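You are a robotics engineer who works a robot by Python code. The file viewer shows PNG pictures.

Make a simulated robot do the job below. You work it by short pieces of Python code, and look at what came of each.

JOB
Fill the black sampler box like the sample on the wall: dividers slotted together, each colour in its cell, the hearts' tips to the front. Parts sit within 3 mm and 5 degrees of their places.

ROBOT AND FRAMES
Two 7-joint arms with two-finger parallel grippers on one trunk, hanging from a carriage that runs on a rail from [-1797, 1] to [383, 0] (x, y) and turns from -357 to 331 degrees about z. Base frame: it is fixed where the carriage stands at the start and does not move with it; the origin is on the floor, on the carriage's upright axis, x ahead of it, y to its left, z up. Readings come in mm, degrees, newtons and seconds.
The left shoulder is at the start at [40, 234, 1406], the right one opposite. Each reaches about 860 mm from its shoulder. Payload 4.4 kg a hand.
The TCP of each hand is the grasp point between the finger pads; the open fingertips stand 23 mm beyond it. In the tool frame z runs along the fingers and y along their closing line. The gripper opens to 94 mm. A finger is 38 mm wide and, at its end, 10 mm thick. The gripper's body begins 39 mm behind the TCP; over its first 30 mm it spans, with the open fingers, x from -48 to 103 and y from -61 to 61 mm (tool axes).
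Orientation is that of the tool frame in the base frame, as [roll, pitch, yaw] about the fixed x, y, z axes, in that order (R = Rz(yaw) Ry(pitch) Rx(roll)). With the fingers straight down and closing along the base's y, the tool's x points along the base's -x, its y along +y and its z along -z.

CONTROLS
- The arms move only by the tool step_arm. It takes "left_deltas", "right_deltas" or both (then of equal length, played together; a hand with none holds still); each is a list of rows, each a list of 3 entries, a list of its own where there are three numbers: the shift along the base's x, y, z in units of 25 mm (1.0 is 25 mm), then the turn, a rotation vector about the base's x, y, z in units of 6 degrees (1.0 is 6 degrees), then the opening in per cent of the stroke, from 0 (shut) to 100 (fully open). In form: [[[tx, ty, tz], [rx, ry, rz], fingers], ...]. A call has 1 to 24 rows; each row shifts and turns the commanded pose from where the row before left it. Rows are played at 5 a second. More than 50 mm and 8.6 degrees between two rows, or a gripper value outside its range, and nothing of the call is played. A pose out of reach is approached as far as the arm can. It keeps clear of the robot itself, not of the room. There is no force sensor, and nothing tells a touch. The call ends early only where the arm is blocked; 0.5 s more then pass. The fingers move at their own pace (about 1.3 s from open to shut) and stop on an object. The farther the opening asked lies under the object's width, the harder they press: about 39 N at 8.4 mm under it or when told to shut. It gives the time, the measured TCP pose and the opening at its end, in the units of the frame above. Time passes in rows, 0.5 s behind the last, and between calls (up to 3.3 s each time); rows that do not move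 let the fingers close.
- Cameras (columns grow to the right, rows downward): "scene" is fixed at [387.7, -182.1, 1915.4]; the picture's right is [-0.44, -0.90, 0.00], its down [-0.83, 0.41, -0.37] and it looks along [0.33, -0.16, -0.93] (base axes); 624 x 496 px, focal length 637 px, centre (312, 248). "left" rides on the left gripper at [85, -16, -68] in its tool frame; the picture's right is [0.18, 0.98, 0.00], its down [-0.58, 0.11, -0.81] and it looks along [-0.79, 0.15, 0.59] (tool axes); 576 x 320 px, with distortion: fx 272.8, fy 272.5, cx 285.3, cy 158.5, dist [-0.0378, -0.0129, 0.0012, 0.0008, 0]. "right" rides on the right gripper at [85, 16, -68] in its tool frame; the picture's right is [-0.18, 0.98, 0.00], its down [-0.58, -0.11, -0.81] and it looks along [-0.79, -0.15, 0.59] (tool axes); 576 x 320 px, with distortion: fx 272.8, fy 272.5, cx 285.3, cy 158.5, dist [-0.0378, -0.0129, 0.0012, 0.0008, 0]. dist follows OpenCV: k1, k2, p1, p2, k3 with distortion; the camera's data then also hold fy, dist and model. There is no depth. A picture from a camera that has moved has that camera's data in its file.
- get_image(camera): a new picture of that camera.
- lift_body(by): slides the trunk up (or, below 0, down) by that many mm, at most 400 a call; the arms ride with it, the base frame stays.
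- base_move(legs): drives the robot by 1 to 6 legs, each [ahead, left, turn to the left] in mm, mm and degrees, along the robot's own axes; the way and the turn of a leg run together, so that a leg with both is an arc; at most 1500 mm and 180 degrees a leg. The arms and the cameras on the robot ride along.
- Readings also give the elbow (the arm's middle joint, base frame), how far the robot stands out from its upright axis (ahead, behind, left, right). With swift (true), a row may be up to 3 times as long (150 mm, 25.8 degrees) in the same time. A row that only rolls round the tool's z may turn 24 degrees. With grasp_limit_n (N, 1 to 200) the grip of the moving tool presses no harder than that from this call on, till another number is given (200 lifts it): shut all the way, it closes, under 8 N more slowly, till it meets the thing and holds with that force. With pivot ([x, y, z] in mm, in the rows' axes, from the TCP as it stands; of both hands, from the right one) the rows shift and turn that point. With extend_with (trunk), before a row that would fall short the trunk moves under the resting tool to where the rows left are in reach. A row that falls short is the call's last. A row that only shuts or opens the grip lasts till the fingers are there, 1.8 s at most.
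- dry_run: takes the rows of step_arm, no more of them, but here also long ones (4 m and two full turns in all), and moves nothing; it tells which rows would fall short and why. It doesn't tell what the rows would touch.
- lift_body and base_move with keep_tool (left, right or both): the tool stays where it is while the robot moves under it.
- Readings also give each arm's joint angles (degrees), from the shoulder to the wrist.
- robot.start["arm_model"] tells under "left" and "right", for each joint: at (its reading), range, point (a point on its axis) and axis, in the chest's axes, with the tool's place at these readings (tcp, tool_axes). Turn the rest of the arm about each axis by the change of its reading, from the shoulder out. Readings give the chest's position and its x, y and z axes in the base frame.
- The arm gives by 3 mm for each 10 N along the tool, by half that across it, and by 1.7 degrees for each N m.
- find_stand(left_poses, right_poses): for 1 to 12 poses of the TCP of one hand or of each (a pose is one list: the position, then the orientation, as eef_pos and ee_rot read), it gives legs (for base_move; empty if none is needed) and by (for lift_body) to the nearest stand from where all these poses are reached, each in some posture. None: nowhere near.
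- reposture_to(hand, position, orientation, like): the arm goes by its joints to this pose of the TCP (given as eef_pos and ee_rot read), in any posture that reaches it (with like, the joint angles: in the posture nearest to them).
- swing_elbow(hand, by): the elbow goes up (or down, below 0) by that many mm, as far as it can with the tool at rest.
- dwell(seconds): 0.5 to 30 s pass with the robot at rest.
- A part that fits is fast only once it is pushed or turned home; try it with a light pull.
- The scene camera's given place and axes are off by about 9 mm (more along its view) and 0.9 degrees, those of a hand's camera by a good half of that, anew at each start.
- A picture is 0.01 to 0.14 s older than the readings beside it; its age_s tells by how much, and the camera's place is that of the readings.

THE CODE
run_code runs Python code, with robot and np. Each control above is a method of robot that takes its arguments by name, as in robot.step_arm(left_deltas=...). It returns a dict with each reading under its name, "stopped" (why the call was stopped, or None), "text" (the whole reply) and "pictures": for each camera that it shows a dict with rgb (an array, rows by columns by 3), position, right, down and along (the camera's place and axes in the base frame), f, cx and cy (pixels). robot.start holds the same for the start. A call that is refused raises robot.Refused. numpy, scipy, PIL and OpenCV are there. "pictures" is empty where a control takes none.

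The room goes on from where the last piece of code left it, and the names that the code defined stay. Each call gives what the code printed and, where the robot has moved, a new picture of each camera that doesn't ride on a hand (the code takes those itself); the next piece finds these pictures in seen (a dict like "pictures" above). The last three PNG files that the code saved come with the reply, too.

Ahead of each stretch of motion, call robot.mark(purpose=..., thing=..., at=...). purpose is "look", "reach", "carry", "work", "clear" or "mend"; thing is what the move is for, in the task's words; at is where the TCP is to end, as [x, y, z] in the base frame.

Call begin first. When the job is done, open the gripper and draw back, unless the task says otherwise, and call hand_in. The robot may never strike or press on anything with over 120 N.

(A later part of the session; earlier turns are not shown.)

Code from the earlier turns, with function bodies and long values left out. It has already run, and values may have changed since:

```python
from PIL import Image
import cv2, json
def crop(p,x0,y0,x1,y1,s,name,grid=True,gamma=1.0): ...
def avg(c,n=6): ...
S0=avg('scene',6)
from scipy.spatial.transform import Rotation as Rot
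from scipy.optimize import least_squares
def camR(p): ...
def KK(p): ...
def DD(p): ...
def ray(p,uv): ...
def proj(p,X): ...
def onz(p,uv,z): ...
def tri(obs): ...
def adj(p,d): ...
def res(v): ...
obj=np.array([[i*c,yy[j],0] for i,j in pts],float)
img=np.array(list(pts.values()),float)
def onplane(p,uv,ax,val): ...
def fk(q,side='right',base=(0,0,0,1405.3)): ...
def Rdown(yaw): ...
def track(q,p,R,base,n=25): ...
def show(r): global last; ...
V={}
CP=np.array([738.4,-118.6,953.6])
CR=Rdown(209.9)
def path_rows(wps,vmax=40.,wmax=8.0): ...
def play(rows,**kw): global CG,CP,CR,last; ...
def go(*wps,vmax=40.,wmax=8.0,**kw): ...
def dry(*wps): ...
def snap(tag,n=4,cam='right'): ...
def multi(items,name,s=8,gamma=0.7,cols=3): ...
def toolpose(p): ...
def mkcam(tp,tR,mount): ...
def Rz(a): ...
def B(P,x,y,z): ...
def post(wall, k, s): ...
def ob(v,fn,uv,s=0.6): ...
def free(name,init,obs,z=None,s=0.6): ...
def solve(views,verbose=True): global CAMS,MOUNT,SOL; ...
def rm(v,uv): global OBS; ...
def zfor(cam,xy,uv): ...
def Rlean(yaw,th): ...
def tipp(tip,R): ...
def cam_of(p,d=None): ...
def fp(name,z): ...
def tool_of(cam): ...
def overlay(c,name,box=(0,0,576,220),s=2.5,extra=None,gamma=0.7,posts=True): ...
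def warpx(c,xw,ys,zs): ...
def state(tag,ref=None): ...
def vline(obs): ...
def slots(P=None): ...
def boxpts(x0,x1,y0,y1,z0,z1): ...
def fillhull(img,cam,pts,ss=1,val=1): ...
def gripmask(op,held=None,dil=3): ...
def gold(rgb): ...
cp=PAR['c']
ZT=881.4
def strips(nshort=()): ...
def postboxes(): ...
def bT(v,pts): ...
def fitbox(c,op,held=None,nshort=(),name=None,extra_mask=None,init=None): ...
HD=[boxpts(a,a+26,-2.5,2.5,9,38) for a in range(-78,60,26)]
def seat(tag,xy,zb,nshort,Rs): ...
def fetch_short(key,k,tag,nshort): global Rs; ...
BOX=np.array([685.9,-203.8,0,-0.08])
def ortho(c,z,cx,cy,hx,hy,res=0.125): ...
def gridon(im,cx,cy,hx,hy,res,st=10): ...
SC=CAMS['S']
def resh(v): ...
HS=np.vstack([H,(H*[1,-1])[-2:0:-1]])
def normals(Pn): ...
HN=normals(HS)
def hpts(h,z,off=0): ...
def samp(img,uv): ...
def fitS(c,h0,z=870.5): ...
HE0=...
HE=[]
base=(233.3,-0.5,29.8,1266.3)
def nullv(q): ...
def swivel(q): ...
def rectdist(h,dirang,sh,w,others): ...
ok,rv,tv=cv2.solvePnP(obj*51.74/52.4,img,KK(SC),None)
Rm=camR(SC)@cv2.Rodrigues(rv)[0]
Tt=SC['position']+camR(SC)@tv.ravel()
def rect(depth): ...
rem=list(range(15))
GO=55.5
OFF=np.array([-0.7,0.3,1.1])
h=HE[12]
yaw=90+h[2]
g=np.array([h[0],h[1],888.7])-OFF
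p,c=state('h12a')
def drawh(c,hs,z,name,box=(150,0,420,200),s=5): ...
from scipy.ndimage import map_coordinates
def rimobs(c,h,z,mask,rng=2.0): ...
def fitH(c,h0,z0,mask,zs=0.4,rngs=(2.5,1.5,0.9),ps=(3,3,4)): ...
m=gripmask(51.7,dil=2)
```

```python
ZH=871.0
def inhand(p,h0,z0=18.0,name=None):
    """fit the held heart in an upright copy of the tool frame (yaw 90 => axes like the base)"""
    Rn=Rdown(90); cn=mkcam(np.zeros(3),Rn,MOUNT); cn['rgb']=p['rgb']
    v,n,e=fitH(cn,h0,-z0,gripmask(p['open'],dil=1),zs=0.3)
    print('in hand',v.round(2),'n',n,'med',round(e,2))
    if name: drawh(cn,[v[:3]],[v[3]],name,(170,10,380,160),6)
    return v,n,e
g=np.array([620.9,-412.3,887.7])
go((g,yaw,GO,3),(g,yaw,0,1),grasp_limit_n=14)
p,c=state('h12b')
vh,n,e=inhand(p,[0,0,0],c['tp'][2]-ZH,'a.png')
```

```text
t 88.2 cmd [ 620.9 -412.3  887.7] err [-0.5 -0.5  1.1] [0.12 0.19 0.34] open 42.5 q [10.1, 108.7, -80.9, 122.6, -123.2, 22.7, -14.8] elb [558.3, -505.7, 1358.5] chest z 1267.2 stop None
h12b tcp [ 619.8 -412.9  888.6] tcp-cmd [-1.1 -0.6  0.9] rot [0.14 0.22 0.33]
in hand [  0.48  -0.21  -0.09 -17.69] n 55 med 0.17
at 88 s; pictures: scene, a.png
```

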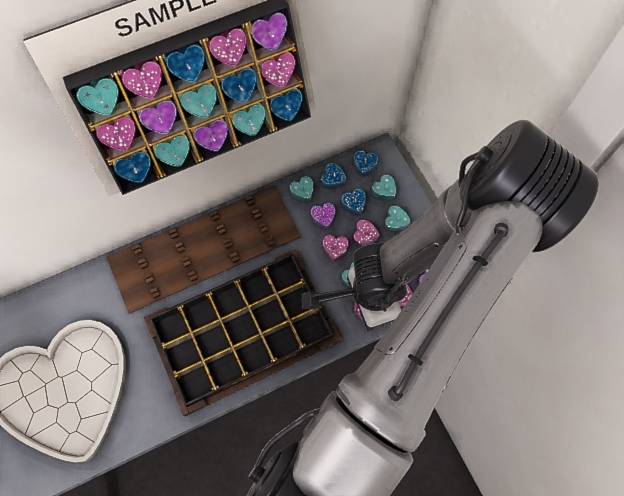

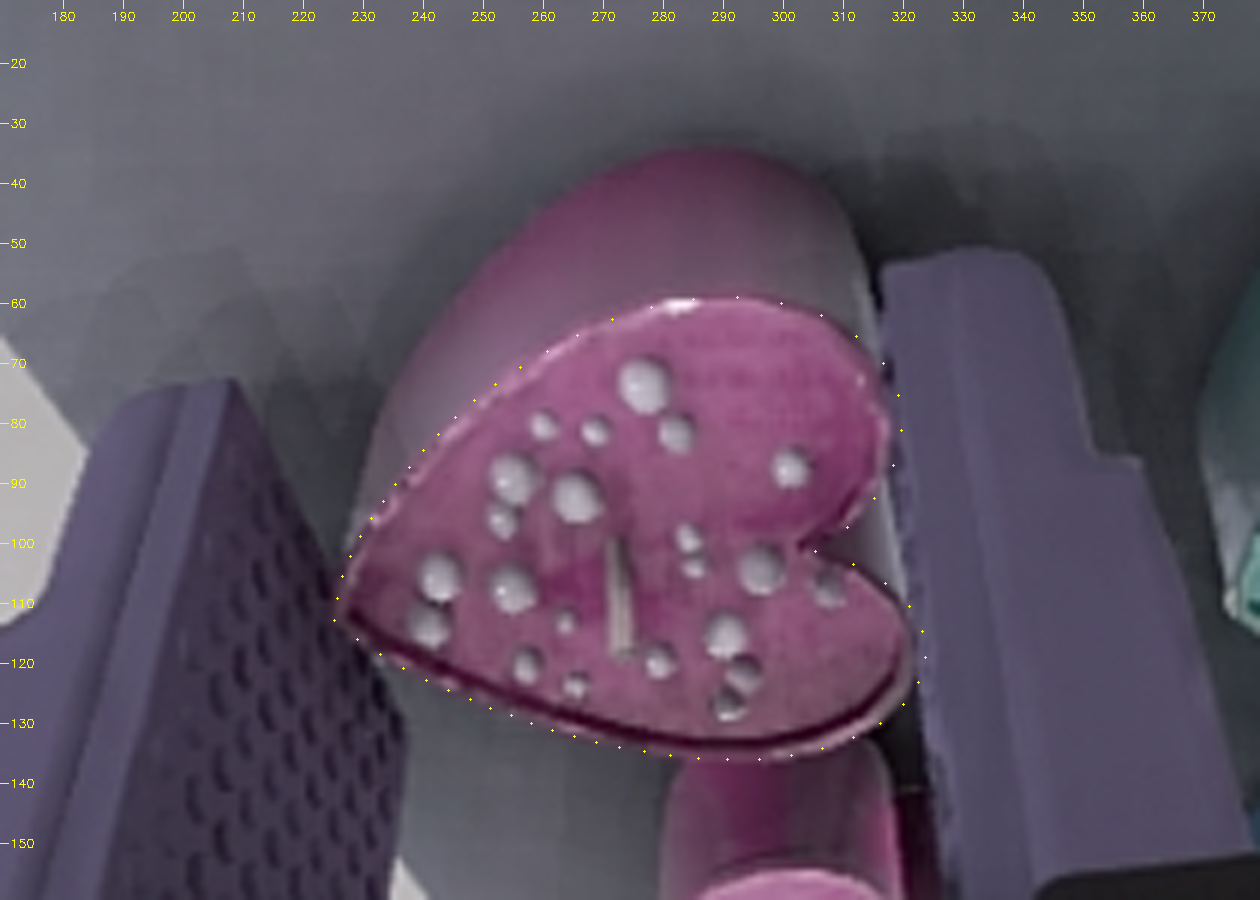

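```python
HS=HS-0.2*HN
HH=[boxpts(-25,25,-25,25,8,40)]
def cell(r,k,v=None): return bT(BOX if v is None else v,np.array([r*cp,(3-k)*cp,0]))[:2]
def carry(tag,col,r,k,vh,yaw_off=0):
    """vh: heart pose in the yaw-90 copy of the tool frame"""
    ya=90+BOX[3]-vh[2]; t=cell(r,k)-Rz(ya-90)[:2,:2]@vh[:2]; hv=np.r_[t,924]-OFF
    robot.mark(purpose='carry',thing=col+' heart',at=[float(t[0]),float(t[1]),906])
    d=hv[:2]-CP[:2]; u=d/np.linalg.norm(d); p0=CP.copy(); R0_=CR.copy()
    go((p0+[0,0,12],R0_,0,1),(np.r_[p0[:2]+u*4,931],R0_,0,1),(np.r_[hv[:2]-u*12,932],ya,0),(hv,ya,0,2))
    p,c=state(tag+'c'); vh2,n,e=inhand(p,vh[:3],-vh[3],'b.png')
    v=fitbox(c,p['open'],HH,(1,2,3,4),name='a.png')
    Rw_=c['tR']@Rdown(90).T; hc=c['tp']+Rw_@np.r_[vh2[:2],vh2[3]-10]; ang=np.degrees(np.arctan2(Rw_[1,0],Rw_[0,0]))+vh2[2]-v[3]
    err=hc[:2]-cell(r,k,v); print('heart - cell',err.round(2),'deg',round(ang,1),'tip above grid',round(c['tp'][2]-23-ZT-v[2],1))
    return p,c,v,vh2,err,ang
p,c,v,vh2,err,ang=carry('h12','pink',0,5,vh)
```

```text
t 90.0 cmd [ 686.  -307.4  922.9] err [1.  0.1 1.9] [0.1  0.   0.09] open 42.5 q [9.1, 102.8, -57.4, 126.8, -111.6, 44.5, -22.0] elb [577.4, -499.6, 1327.7] chest z 1267.2 stop None
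h12c tcp [ 686.  -307.6  924.2] tcp-cmd [-0.  -0.2  1.3] rot [ 0.14 -0.03  0.05]
in hand [ -0.47  -3.05  -1.97 -23.07] n 60 med 0.25
box [ 686.65 -204.85   -0.18   -0.12] sd [0.18 0.17 0.35 0.08] rms 0.063 5133
heart - cell [-0.92 -2.22] deg -1.8 tip above grid 20.0
at 90 s; pictures: scene, b.png, a.png
```

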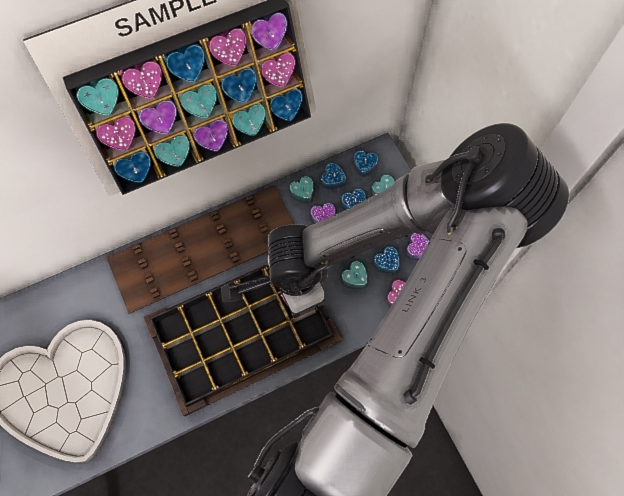

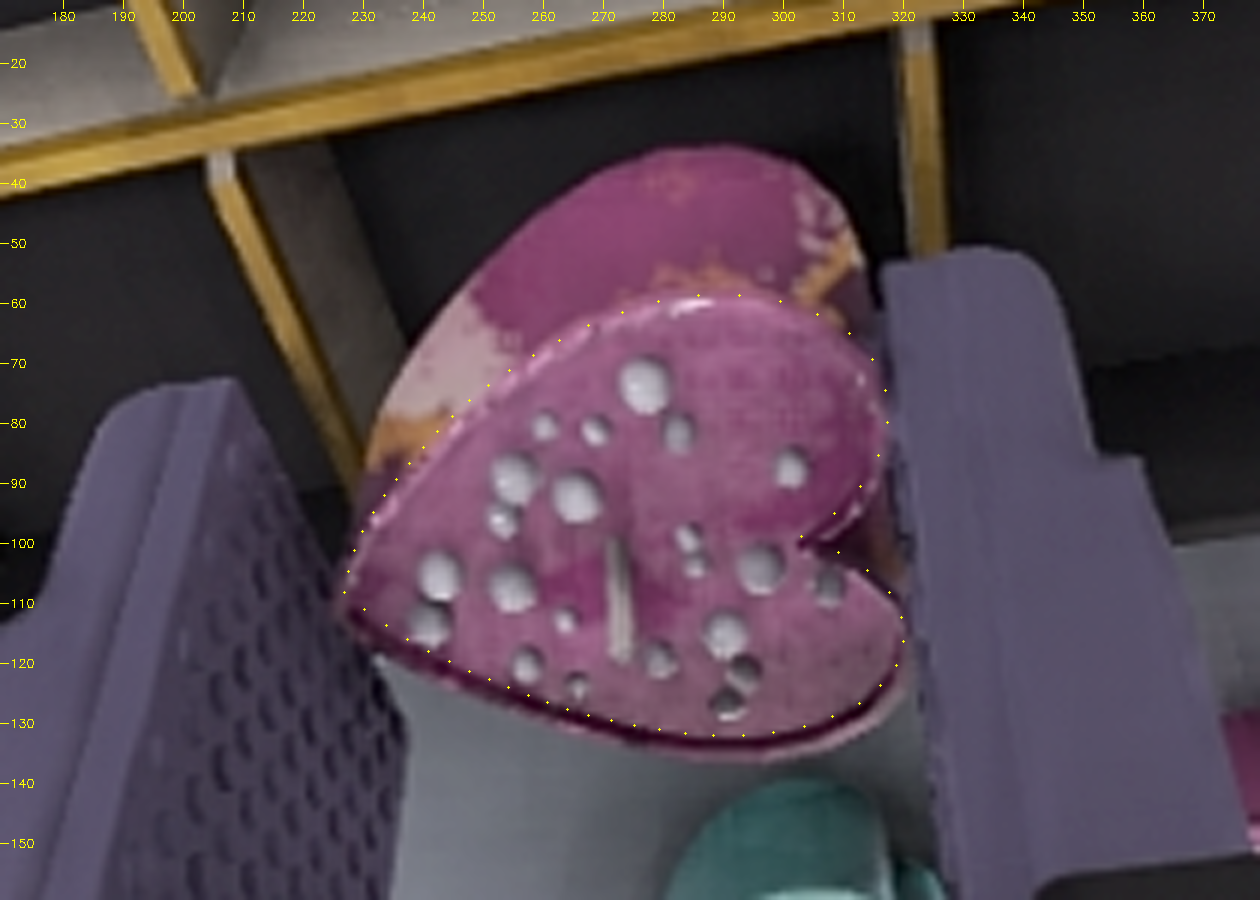

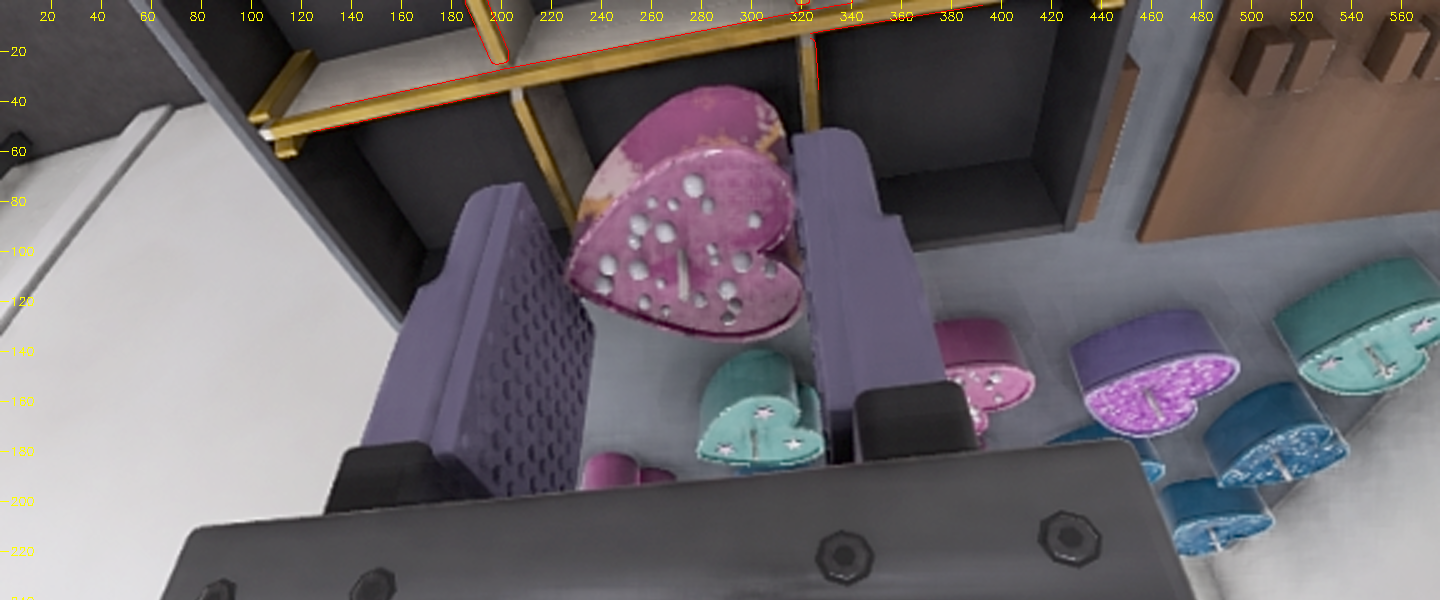

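```python
def fitH(c,h0,z,mask,zs=None,rngs=(2.0,1.2,0.8),ps=(3,3,4)):
    v0=np.array(h0,float)[:3]; v=v0.copy()
    for rng in rngs:
        idx,uv,st=rimobs(c,v,z,mask,rng)
        if len(idx)<15: return np.r_[v,z],0,9
        X=onz(c,uv,z)[:,:2]
        def r(v):
            q=(X-v[:2])@Rz(v[2])[:2,:2]
            return np.r_[((q-HS[idx])*HN[idx]).sum(1)/0.3,(v-v0)/ps]
        s_=least_squares(r,v,loss='cauchy'); v=s_.x
    e=s_.fun[:len(idx)]*0.3
    return np.r_[v,z],int((np.abs(e)<0.4).sum()),float(np.median(np.abs(e)))
def slip(pa,pb):
    a=cv2.cvtColor(pa['rgb'],cv2.COLOR_RGB2GRAY).astype(np.float32); b=cv2.cvtColor(pb['rgb'],cv2.COLOR_RGB2GRAY).astype(np.float32)
    hp=lambda x:x-cv2.GaussianBlur(x,(0,0),4)
    r=cv2.matchTemplate(hp(b)[62:133,238:313],hp(a)[72:123,248:303],cv2.TM_CCOEFF_NORMED); _,mx,_,loc=cv2.minMaxLoc(r)
    return (loc[0]-10,loc[1]-10),round(mx,2)
print(slip(V['h12b'],V['h12c']))
def setdown(tag,col,r,k,dxy,ya=None):
    t=np.r_[CP[:2]+dxy,904.7]; R_=CR if ya is None else Rdown(ya)
    go((t+[0,0,12],R_,0,1),(t,R_,0,3))
    p,c=state(tag+'d'); print('slip',slip(V[tag+'b'],p))
    v=fitbox(c,p['open'],HH,(1,2,3,4)); print('tip above grid',round(c['tp'][2]-23-ZT-v[2],1),'tcp-cell',(c['tp'][:2]-cell(r,k,v)).round(2))
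    return p,c,v
p,c,v=setdown('h12','pink',0,5,np.array([0,-0.1]))
crop(p,120,0,450,200,4,'a.png',gamma=0.7)
```

```text
((0, 0), 0.95)
t 91.0 cmd [ 686.  -307.5  904.7] err [0.3 1.1 2.4] [0.1  0.   0.09] open 42.5 q [8.4, 100.2, -57.9, 125.0, -113.9, 44.4, -21.2] elb [580.8, -501.6, 1307.5] chest z 1267.2 stop None
h12d tcp [ 685.7 -307.1  907.1] tcp-cmd [-0.3  0.4  2.4] rot [0.18 0.05 0.04]
slip ((0, 0), 0.95)
box [ 686.23 -204.68    0.31   -0.  ] sd [0.12 0.15 0.23 0.05] rms 0.076 6348
tip above grid 2.4 tcp-cell [-0.56  1.06]
at 91 s; pictures: scene, a.png
```

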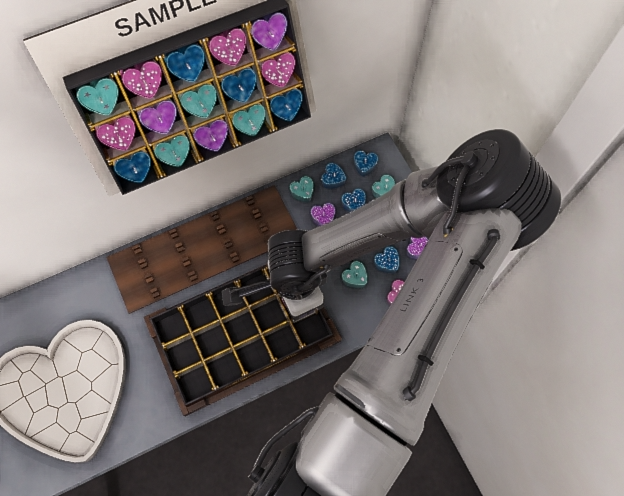

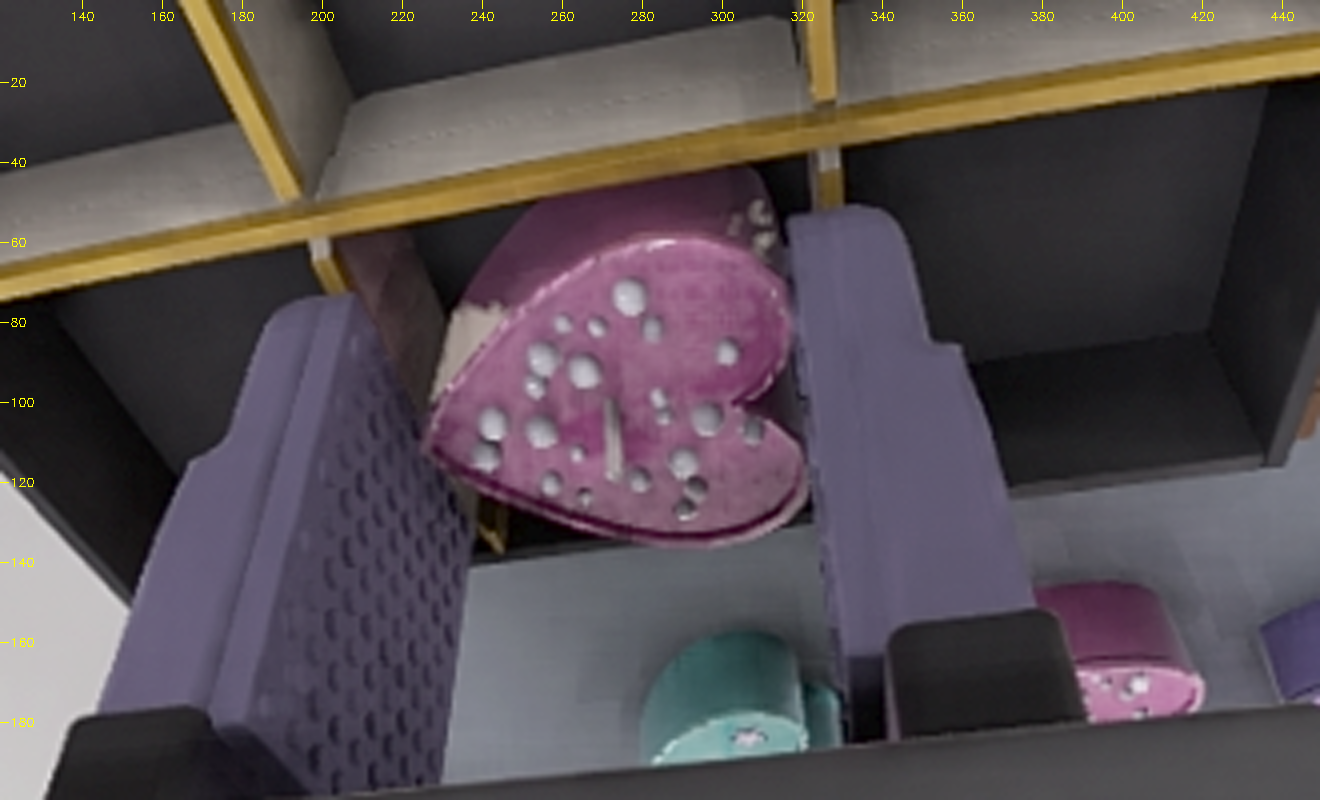

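```python
def release(tag,col,r,k,d):
    t=CP+d
    rows,_,_,_=path_rows(((t,CR,0,1),(t,CR,GO,1))); play(rows)
    p,c=state(tag+'e'); v=fitbox(c,p['open'],[boxpts(-21,21,-21,21,15,40)],(1,2,3,4))
    vh,n,e=fitH(c,np.r_[cell(r,k,v),v[3]],877.9+v[2],gripmask(p['open'],dil=1)|(cv2.dilate((gold(p['rgb'])>0.5).astype(np.uint8),np.ones((3,3),np.uint8))>0))
    print('LANDED',tag,(vh[:2]-cell(r,k,v)).round(2),'deg',round(vh[2]-v[3],1),'n',n,round(e,2))
    drawh(c,[vh[:3]],[vh[3]],tag+'.png',(150,10,400,170),4)
    return p,c,v
p,c,v=release('h12','pink',0,5,np.array([0,-0.6,-1.3]))
```

```text
t 91.7 cmd [ 686.  -308.1  903.4] err [-0.1  0.2  2.1] [0.1  0.   0.09] open 52.3 q [8.3, 100.2, -58.1, 124.9, -114.0, 44.1, -21.2] elb [580.8, -501.6, 1307.5] chest z 1267.2 stop None
h12e tcp [ 685.1 -308.   905.9] tcp-cmd [-0.8  0.1  2.5] rot [0.19 0.01 0.06]
box [ 686.1  -204.34    0.27    0.02] sd [0.1  0.12 0.2  0.05] rms 0.086 7876
LANDED h12 [-1.02 -0.64] deg -0.9 n 81 0.2
at 92 s; pictures: scene, h12.png
```

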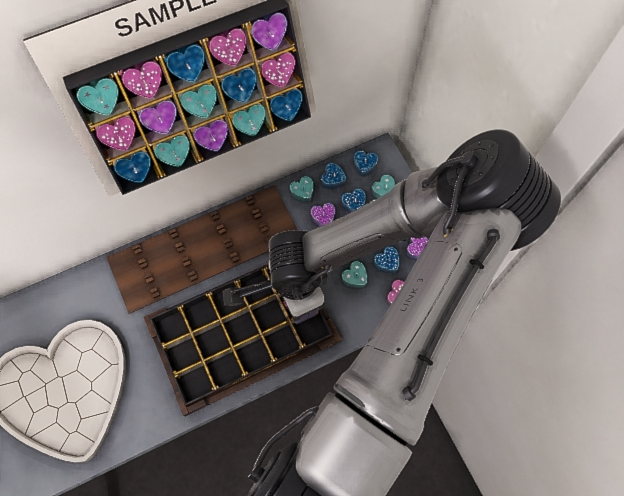

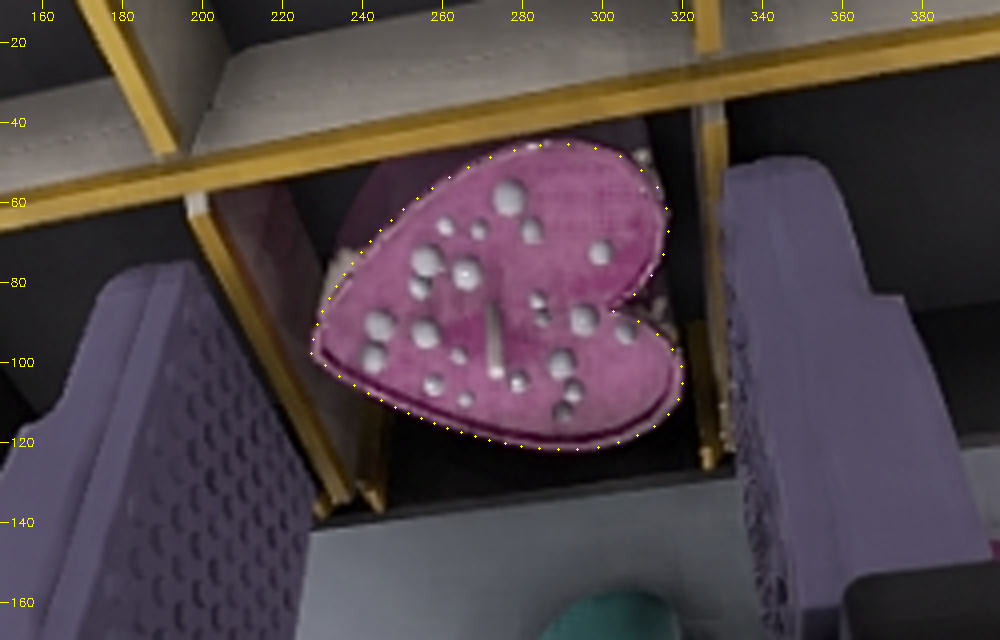

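```python
for k in ('s4d2','h12a','h12b','h12e'): print(k,swivel(V[k]['last']['right_joint angles']))
_,_,P_,_=fk(last['right_joint angles'],base=base); S_=P_[1]; L1=np.linalg.norm(P_[3]-S_); L2=np.linalg.norm(P_[5]-P_[3]); print(S_,L1,L2,P_[3],last['right_elbow'])
def elbow(tcp,sw):
    W=np.array(tcp)+[0,0,162]; D=np.linalg.norm(W-S_); a=(W-S_)/D; x=(L1**2-L2**2+D**2)/(2*D); r=np.sqrt(L1**2-x**2); d=np.array([0,0,-1.]); d-=a*(d@a); d/=np.linalg.norm(d)
    return S_+a*x+r*Rot.from_rotvec(a*np.radians(sw)).apply(d)
for i in (12,13,14,11,8,5,2):
    print(i,[elbow([HE[i][0],HE[i][1],889],sw).round(0) for sw in (-90,-120,-140,-160)])
q=np.array(last['right_joint angles'])
for i in (13,14):
    qq,e,P_=track(q,[HE[i][0],HE[i][1],900],Rdown(90+HE[i][2]),base); print(i,qq.round(0),P_[3].round(0),swivel(qq))
```

```text
s4d2 -129.71909607777718
h12a -157.78160544559432
h12b -157.4201626341408
h12e -131.61572053462396
[ 384.45 -183.94 1266.3 ] 375.88184364639346 326.9865782052293 [ 579.17 -502.67 1308.51] [580.8, -501.6, 1307.5]
12 [array([ 328., -531., 1135.]), array([ 412., -559., 1256.]), array([ 487., -542., 1320.]), array([ 567., -498., 1362.])]
13 [array([ 310., -530., 1139.]), array([ 382., -560., 1258.]), array([ 452., -549., 1322.]), array([ 532., -516., 1363.])]
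14 [array([ 306., -530., 1142.]), array([ 367., -559., 1257.]), array([ 431., -553., 1318.]), array([ 507., -527., 1358.])]
11 [array([ 371., -539., 1145.]), array([ 426., -557., 1252.]), array([ 483., -544., 1309.]), array([ 549., -512., 1346.])]
8 [array([ 435., -537., 1147.]), array([ 486., -545., 1246.]), array([ 536., -527., 1299.]), array([ 592., -490., 1334.])]
5 [array([ 501., -521., 1148.]), array([ 541., -524., 1233.]), array([ 581., -504., 1277.]), array([ 624., -471., 1307.])]
2 [array([ 568., -490., 1150.]), array([ 598., -489., 1216.]), array([ 627., -471., 1251.]), array([ 658., -441., 1274.])]
13 [ -10.  114.  -74.  116. -114.    5.  -69.] [ 588. -476. 1387.] -174.70526958519497
14 [  18.  113.  -96.  106.  -64.   14. -117.] [ 529. -513. 1375.] -166.26644175028915
at 92 s; pictures: none, as the robot has not moved
```

```python
OFF=np.array([-0.8,0.1,1.4])
def approach(i,yaw=None,R_=None,tcp=None):
    h=HE[i]; R_=Rdown(90+h[2] if yaw is None else yaw) if R_ is None else R_
    g=(np.array([h[0],h[1],888.8]) if tcp is None else np.array(tcp))-OFF
    p0=CP.copy(); d=g[:2]-p0[:2]; u=d/np.linalg.norm(d)
    robot.mark(purpose='clear',thing='placed heart',at=[float(x) for x in p0+[0,0,16]])
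    wps=((p0+[0,0,16],CR,GO,1),(np.r_[g[:2]-u*10,g[2]+30],R_,GO),(g+[0,0,16],R_,GO,2))
    rows,_,_,_=path_rows(wps); t=robot.dry_run(right_deltas=rows[:24])['text']
    if 'every row' not in t: print(t); raise RuntimeError('reach')
    robot.mark(purpose='reach',thing=HE0[i][0]+' heart',at=[float(x) for x in g])
    play(rows)
    p,c=state(f'h{i}a'); v,n,e=fitH(c,h,ZH,gripmask(p['open'],dil=2)); print('seen-model',(v[:3]-h).round(2),n,round(e,2))
    drawh(c,[v[:3]],[ZH],'a.png',(120,0,480,210),3)
    return g,R_,p,c,v
g,R_,p,c,v=approach(13)
```

```text
t 94.0 cmd [ 621.  -476.   903.4] err [-0.3 -0.1  1.3] [ 0.19 -0.23 -0.03] open 52.3 q [-10.0, 114.9, -74.4, 116.2, -110.5, 4.3, -73.1] elb [588.9, -472.7, 1391.3] chest z 1265.4 stop None
h13a tcp [ 620.3 -476.3  904.5] tcp-cmd [-0.7 -0.3  1.1] rot [ 0.26 -0.13 -0.03]
seen-model [-0.61  0.11 -0.22] 101 0.2
at 94 s; pictures: scene, a.png
```

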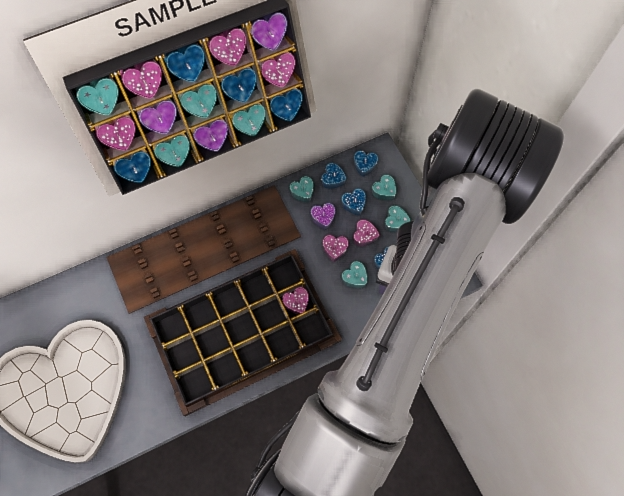

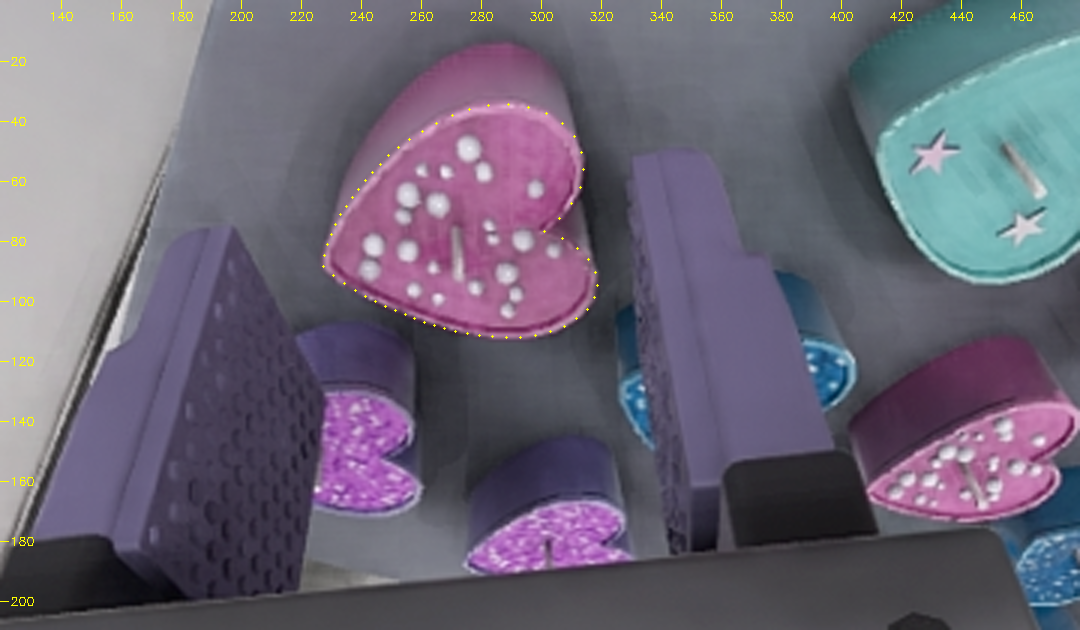

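```python
def grasp(i,g,R_,h0=(0,0,0),down=True):
    if down: go((g,R_,GO,3),(g,R_,0,1))
    p,c=state(f'h{i}b'); vh,n,e=inhand(p,h0,c['tp'][2]-ZH,'b.png')
    assert 40<p['open']<46.5,'opening'
    return vh
def carry(i,r,k,vh,lean=0,zup=931):
    tag=f'h{i}'; ya=90+BOX[3]-vh[2]; t=cell(r,k)-Rz(ya-90)[:2,:2]@vh[:2]; hv=np.r_[t,924]-OFF
    robot.mark(purpose='carry',thing=HE0[i][0]+' heart',at=[float(t[0]),float(t[1]),906])
    d=hv[:2]-CP[:2]; u=d/np.linalg.norm(d); p0=CP.copy(); R0_=CR.copy()
    go((p0+[0,0,12],R0_,0,1),(np.r_[p0[:2]+u*4,zup],R0_,0,1),(np.r_[hv[:2]-u*10,932],ya,0),(hv,ya,0,2))
    p,c=state(tag+'c'); sl=slip(V[tag+'b'],p); print('slip',sl)
    v=fitbox(c,p['open'],HH,(1,2,3,4),name='a.png')
    Rw_=c['tR']@Rdown(90).T; hc=c['tp']+Rw_@np.r_[vh[:2],vh[3]-10]; ang=np.degrees(np.arctan2(Rw_[1,0],Rw_[0,0]))+vh[2]-v[3]
    err=hc[:2]-cell(r,k,v); print('heart - cell',err.round(2),'deg',round(ang,1),'tip above grid',round(c['tp'][2]-23-ZT-v[2],1))
    BF.append(v)
    return err,ang,sl,(c['tp']-CP)
BF=[]
def place(i,r,k,dxy,zc=903.9):
    tag=f'h{i}'; t=np.r_[CP[:2]+dxy,zc]
    go((t+[0,0,12],CR,0,1),(t+[0,0,2],CR,0,2),(t,CR,0,1),(t,CR,GO,1))
    p,c=state(tag+'e'); v=fitbox(c,p['open'],[boxpts(-21,21,-21,21,15,40)],(1,2,3,4)); BF.append(v)
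    vh,n,e=fitH(c,np.r_[cell(r,k,v),v[3]],877.9+v[2],gripmask(p['open'],dil=1)|(cv2.dilate((gold(p['rgb'])>0.5).astype(np.uint8),np.ones((3,3),np.uint8))>0))
    print('LANDED',tag,(vh[:2]-cell(r,k,v)).round(2),'deg',round(vh[2]-v[3],1),'n',n,round(e,2),'| tcp-cell',(c['tp'][:2]-cell(r,k,v)).round(2),'tip above grid',round(c['tp'][2]-23-ZT-v[2],1))
    drawh(c,[vh[:3]],[vh[3]],tag+'.png',(150,10,400,170),4)
BOX=np.array([686.1,-204.2,0,-0.06])
vh=grasp(13,g+[-0.4,0,0],R_)
err,ang,sl,e=carry(13,1,4,vh)
```

```text
t 96.3 cmd [ 620.6 -476.   887.4] err [-0.4 -0.7  2. ] [ 0.06 -0.08 -0.03] open 42.6 q [-6.8, 112.0, -76.0, 114.6, -112.5, 6.5, -72.2] elb [582.8, -485.8, 1373.9] chest z 1265.4 stop None
h13b tcp [ 620.3 -476.6  888.9] tcp-cmd [-0.3 -0.6  1.5] rot [ 0.15 -0.11  0.01]
in hand [  0.4    1.06   0.15 -17.89] n 59 med 0.2
t 98.8 cmd [ 738.2 -257.2  922.6] err [-1.2 -0.2  1.9] [ 0.3  -0.2   0.31] open 42.6 q [-0.4, 91.7, -34.6, 120.8, -108.2, 59.2, -24.7] elb [596.3, -496.6, 1259.9] chest z 1266.3 stop None
h13c tcp [ 736.6 -257.8  924.1] tcp-cmd [-1.6 -0.6  1.5] rot [ 0.33 -0.2   0.24]
slip ((0, 0), 0.85)
box [ 685.91 -204.51    0.56    0.06] sd [0.19 0.12 0.23 0.06] rms 0.096 10111
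heart - cell [-0.62 -0.34] deg 0.1 tip above grid 19.2
at 99 s; pictures: scene, b.png, a.png
```

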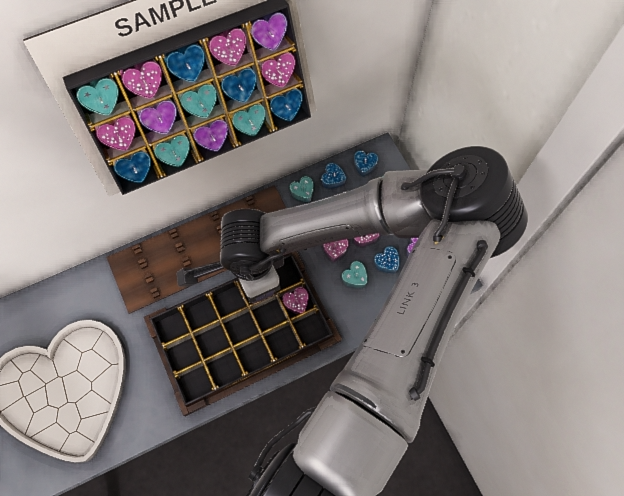

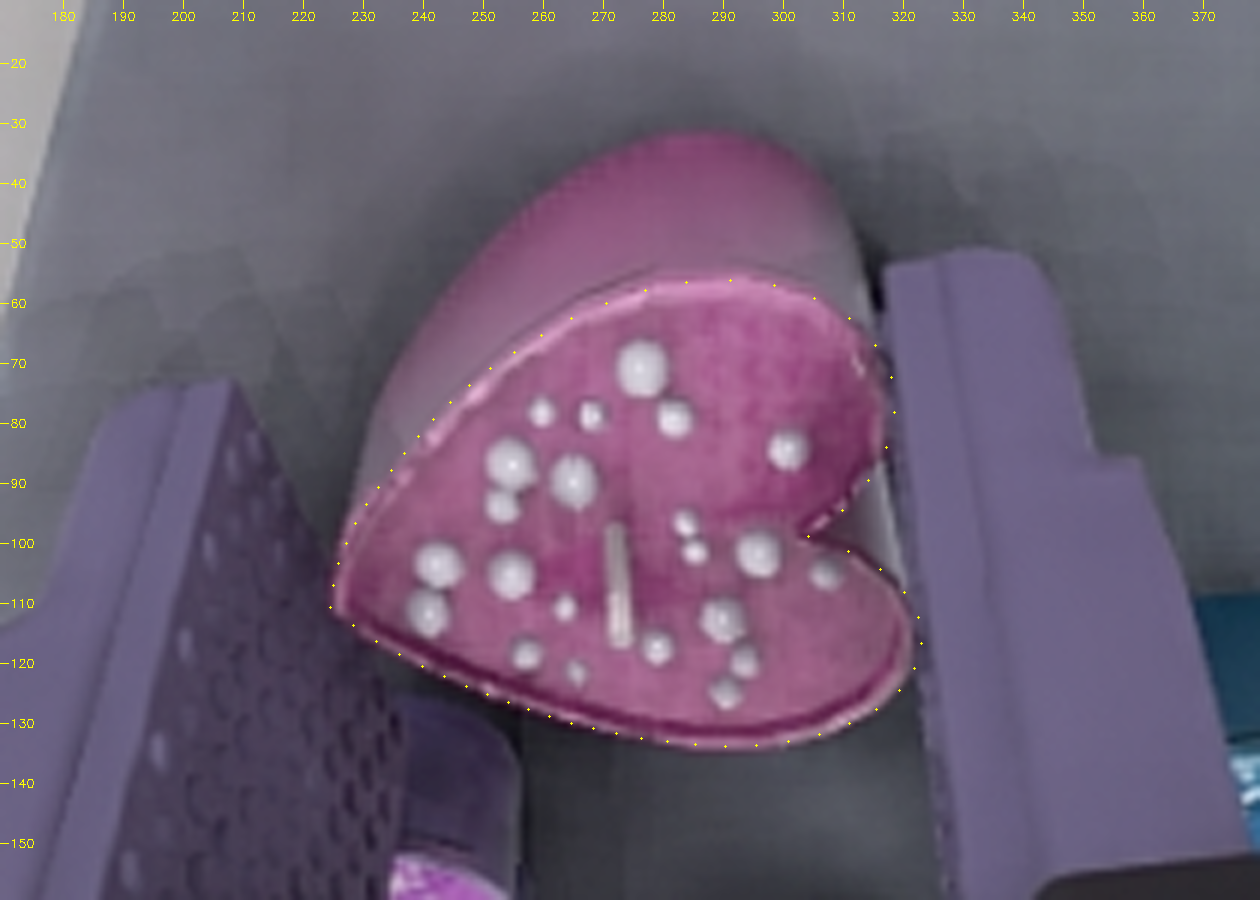

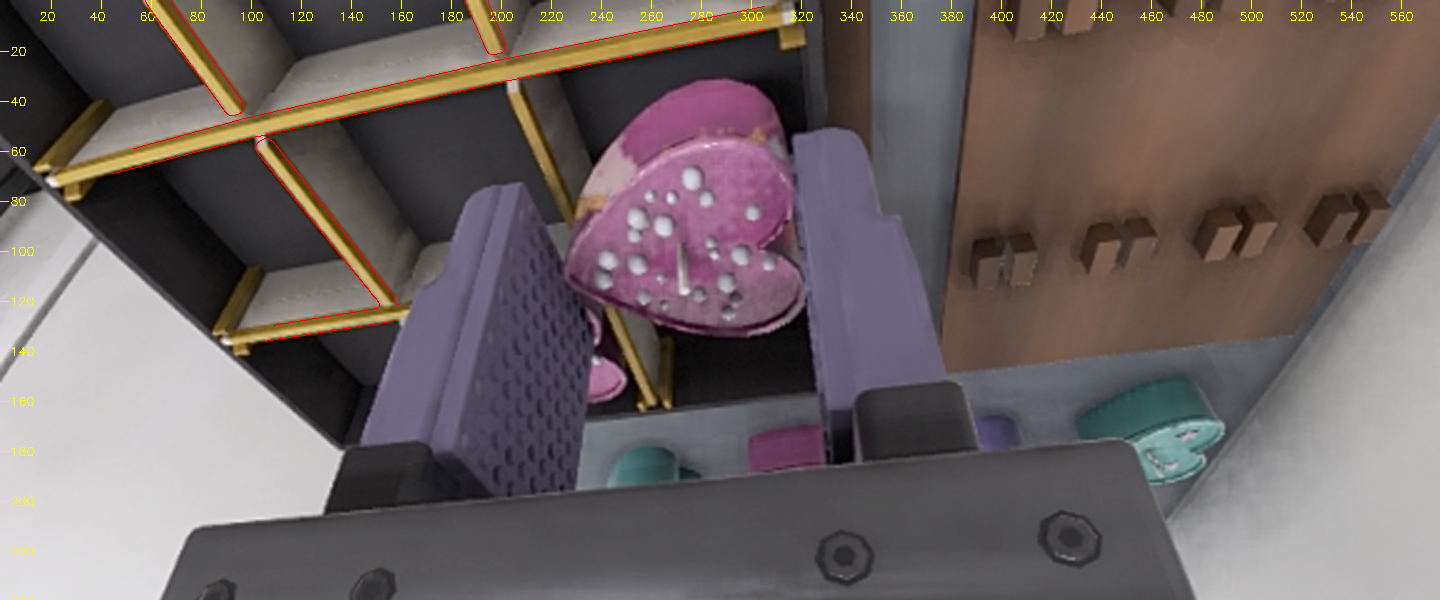

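```python
def corr(err,e): return -(err+0.5*(OFF[:2]-e[:2]))
place(13,1,4,corr(err,e))
g,R_,p,c,v=approach(14)
```

```text
t 100.2 cmd [ 738.4 -257.2  903.9] err [-0.2 -0.2  3.1] [-0.2   0.1   0.21] open 52.2 q [-0.6, 88.6, -34.9, 119.0, -110.3, 60.5, -25.3] elb [594.5, -494.8, 1239.6] chest z 1266.3 stop None
h13e tcp [ 737.7 -257.3  907. ] tcp-cmd [-0.7 -0.2  3.1] rot [-0.21  0.06  0.24]
box [ 686.38 -204.13    0.96    0.08] sd [0.14 0.11 0.16 0.08] rms 0.115 11637
LANDED h13 [-0.84 -1.29] deg -0.3 n 91 0.2 | tcp-cell [-0.5  -1.53] tip above grid 1.6
t 102.8 cmd [ 620.8 -539.7  903.4] err [-0.4 -1.3  3.6] [ 0.18 -0.13  0.57] open 52.2 q [18.6, 113.7, -96.4, 106.5, -63.1, 14.0, -119.1] elb [526.1, -513.4, 1380.5] chest z 1266.3 stop None
h14a tcp [ 620.1 -541.1  906.6] tcp-cmd [-0.8 -1.4  3.2] rot [ 0.16 -0.19  0.47]
seen-model [ 0.12 -1.67  0.41] 96 0.21
at 103 s; pictures: scene, h13.png, a.png
```

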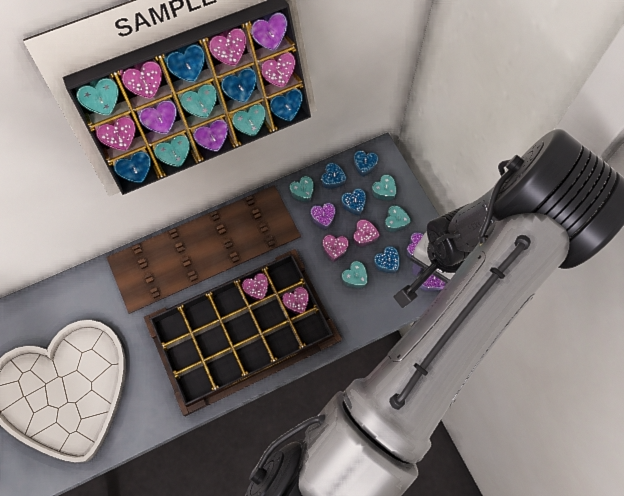

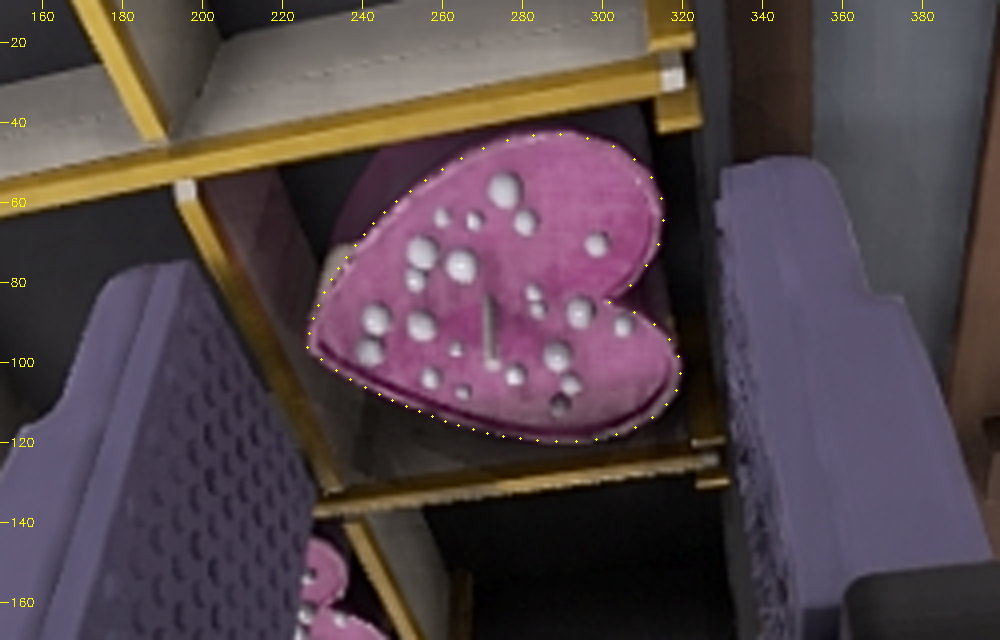

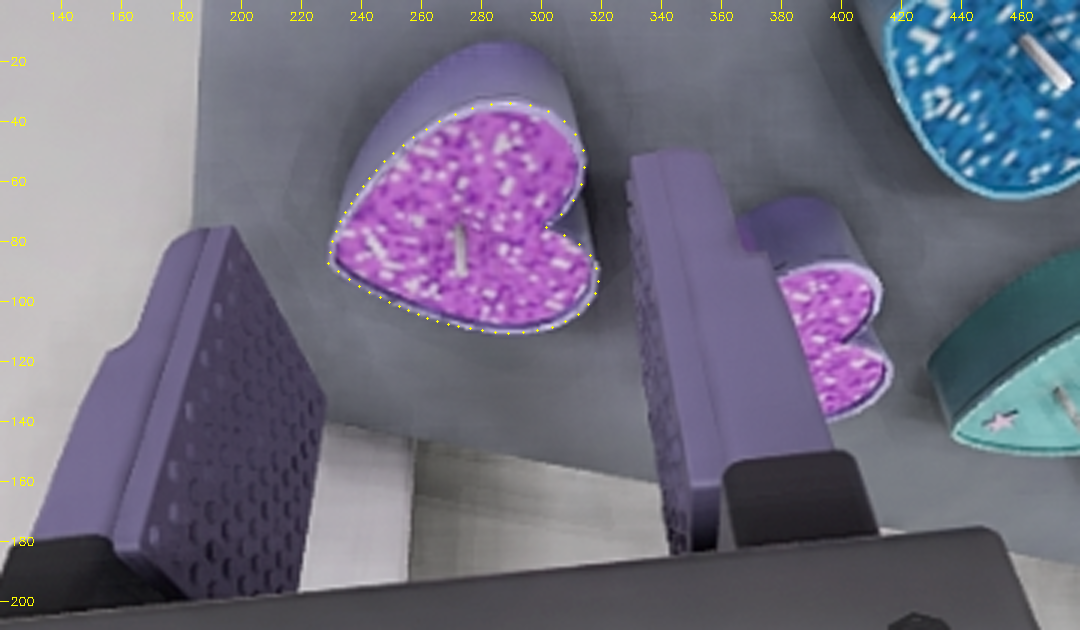

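```python
BIAS=np.array([0.5,0.3])
def corr(err,e): return -(err+0.5*(OFF[:2]-e[:2]))+BIAS
def put(i,r,k,vh):
    err,ang,sl,e=carry(i,r,k,vh)
    if max(abs(sl[0][0]),abs(sl[0][1]))>1 or np.abs(err).max()>3 or abs(ang)>2: print('CHECK'); return False
    place(i,r,k,corr(err,e),904.5); return True
vh=grasp(14,g+[0,0,-0.5],R_)
put(14,1,5,vh)
```

```text
t 105.2 cmd [ 620.8 -539.7  886.9] err [-0.   0.   2.5] [ 0.18 -0.13  0.47] open 42.5 q [17.5, 111.1, -96.5, 104.9, -63.8, 12.5, -117.9] elb [533.0, -514.6, 1366.1] chest z 1266.3 stop None
h14b tcp [ 620.1 -540.2  889.9] tcp-cmd [-0.7 -0.5  3. ] rot [ 0.1  -0.15  0.42]
in hand [  0.1   -0.9   -0.43 -18.91] n 53 med 0.22
t 107.8 cmd [ 738.4 -306.9  922.6] err [-0.9  0.5  2.5] [-0.    0.1   0.43] open 42.3 q [-30.5, 112.5, -24.4, 118.1, -98.9, 31.5, -26.4] elb [635.7, -444.4, 1365.4] chest z 1268.4 stop None
h14c tcp [ 737.3 -306.4  924.5] tcp-cmd [-1.1  0.5  1.9] rot [0.05 0.12 0.38]
slip ((0, 0), 0.95)
box [ 685.72 -204.5     0.3     0.01] sd [0.24 0.16 0.29 0.07] rms 0.079 8251
heart - cell [-0.09  0.66] deg 0.3 tip above grid 19.8
t 109.1 cmd [ 738.9 -307.1  904.5] err [ 0.6 -0.   1.7] [-0.    0.2  -0.17] open 52.1 q [-33.7, 109.1, -21.1, 116.3, -101.5, 33.0, -25.5] elb [638.2, -449.3, 1343.3] chest z 1268.4 stop None
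h14e tcp [ 738.5 -307.4  906.8] tcp-cmd [-0.3 -0.3  2.3] rot [ 0.01  0.15 -0.13]
box [ 686.41 -203.93    0.63    0.11] sd [0.17 0.12 0.17 0.09] rms 0.107 9839
LANDED h14 [-0.39 -0.65] deg -0.4 n 78 0.21 | tcp-cell [ 0.19 -0.12] tip above grid 1.8
at 109 s; pictures: scene, b.png, a.png, h14.png
```

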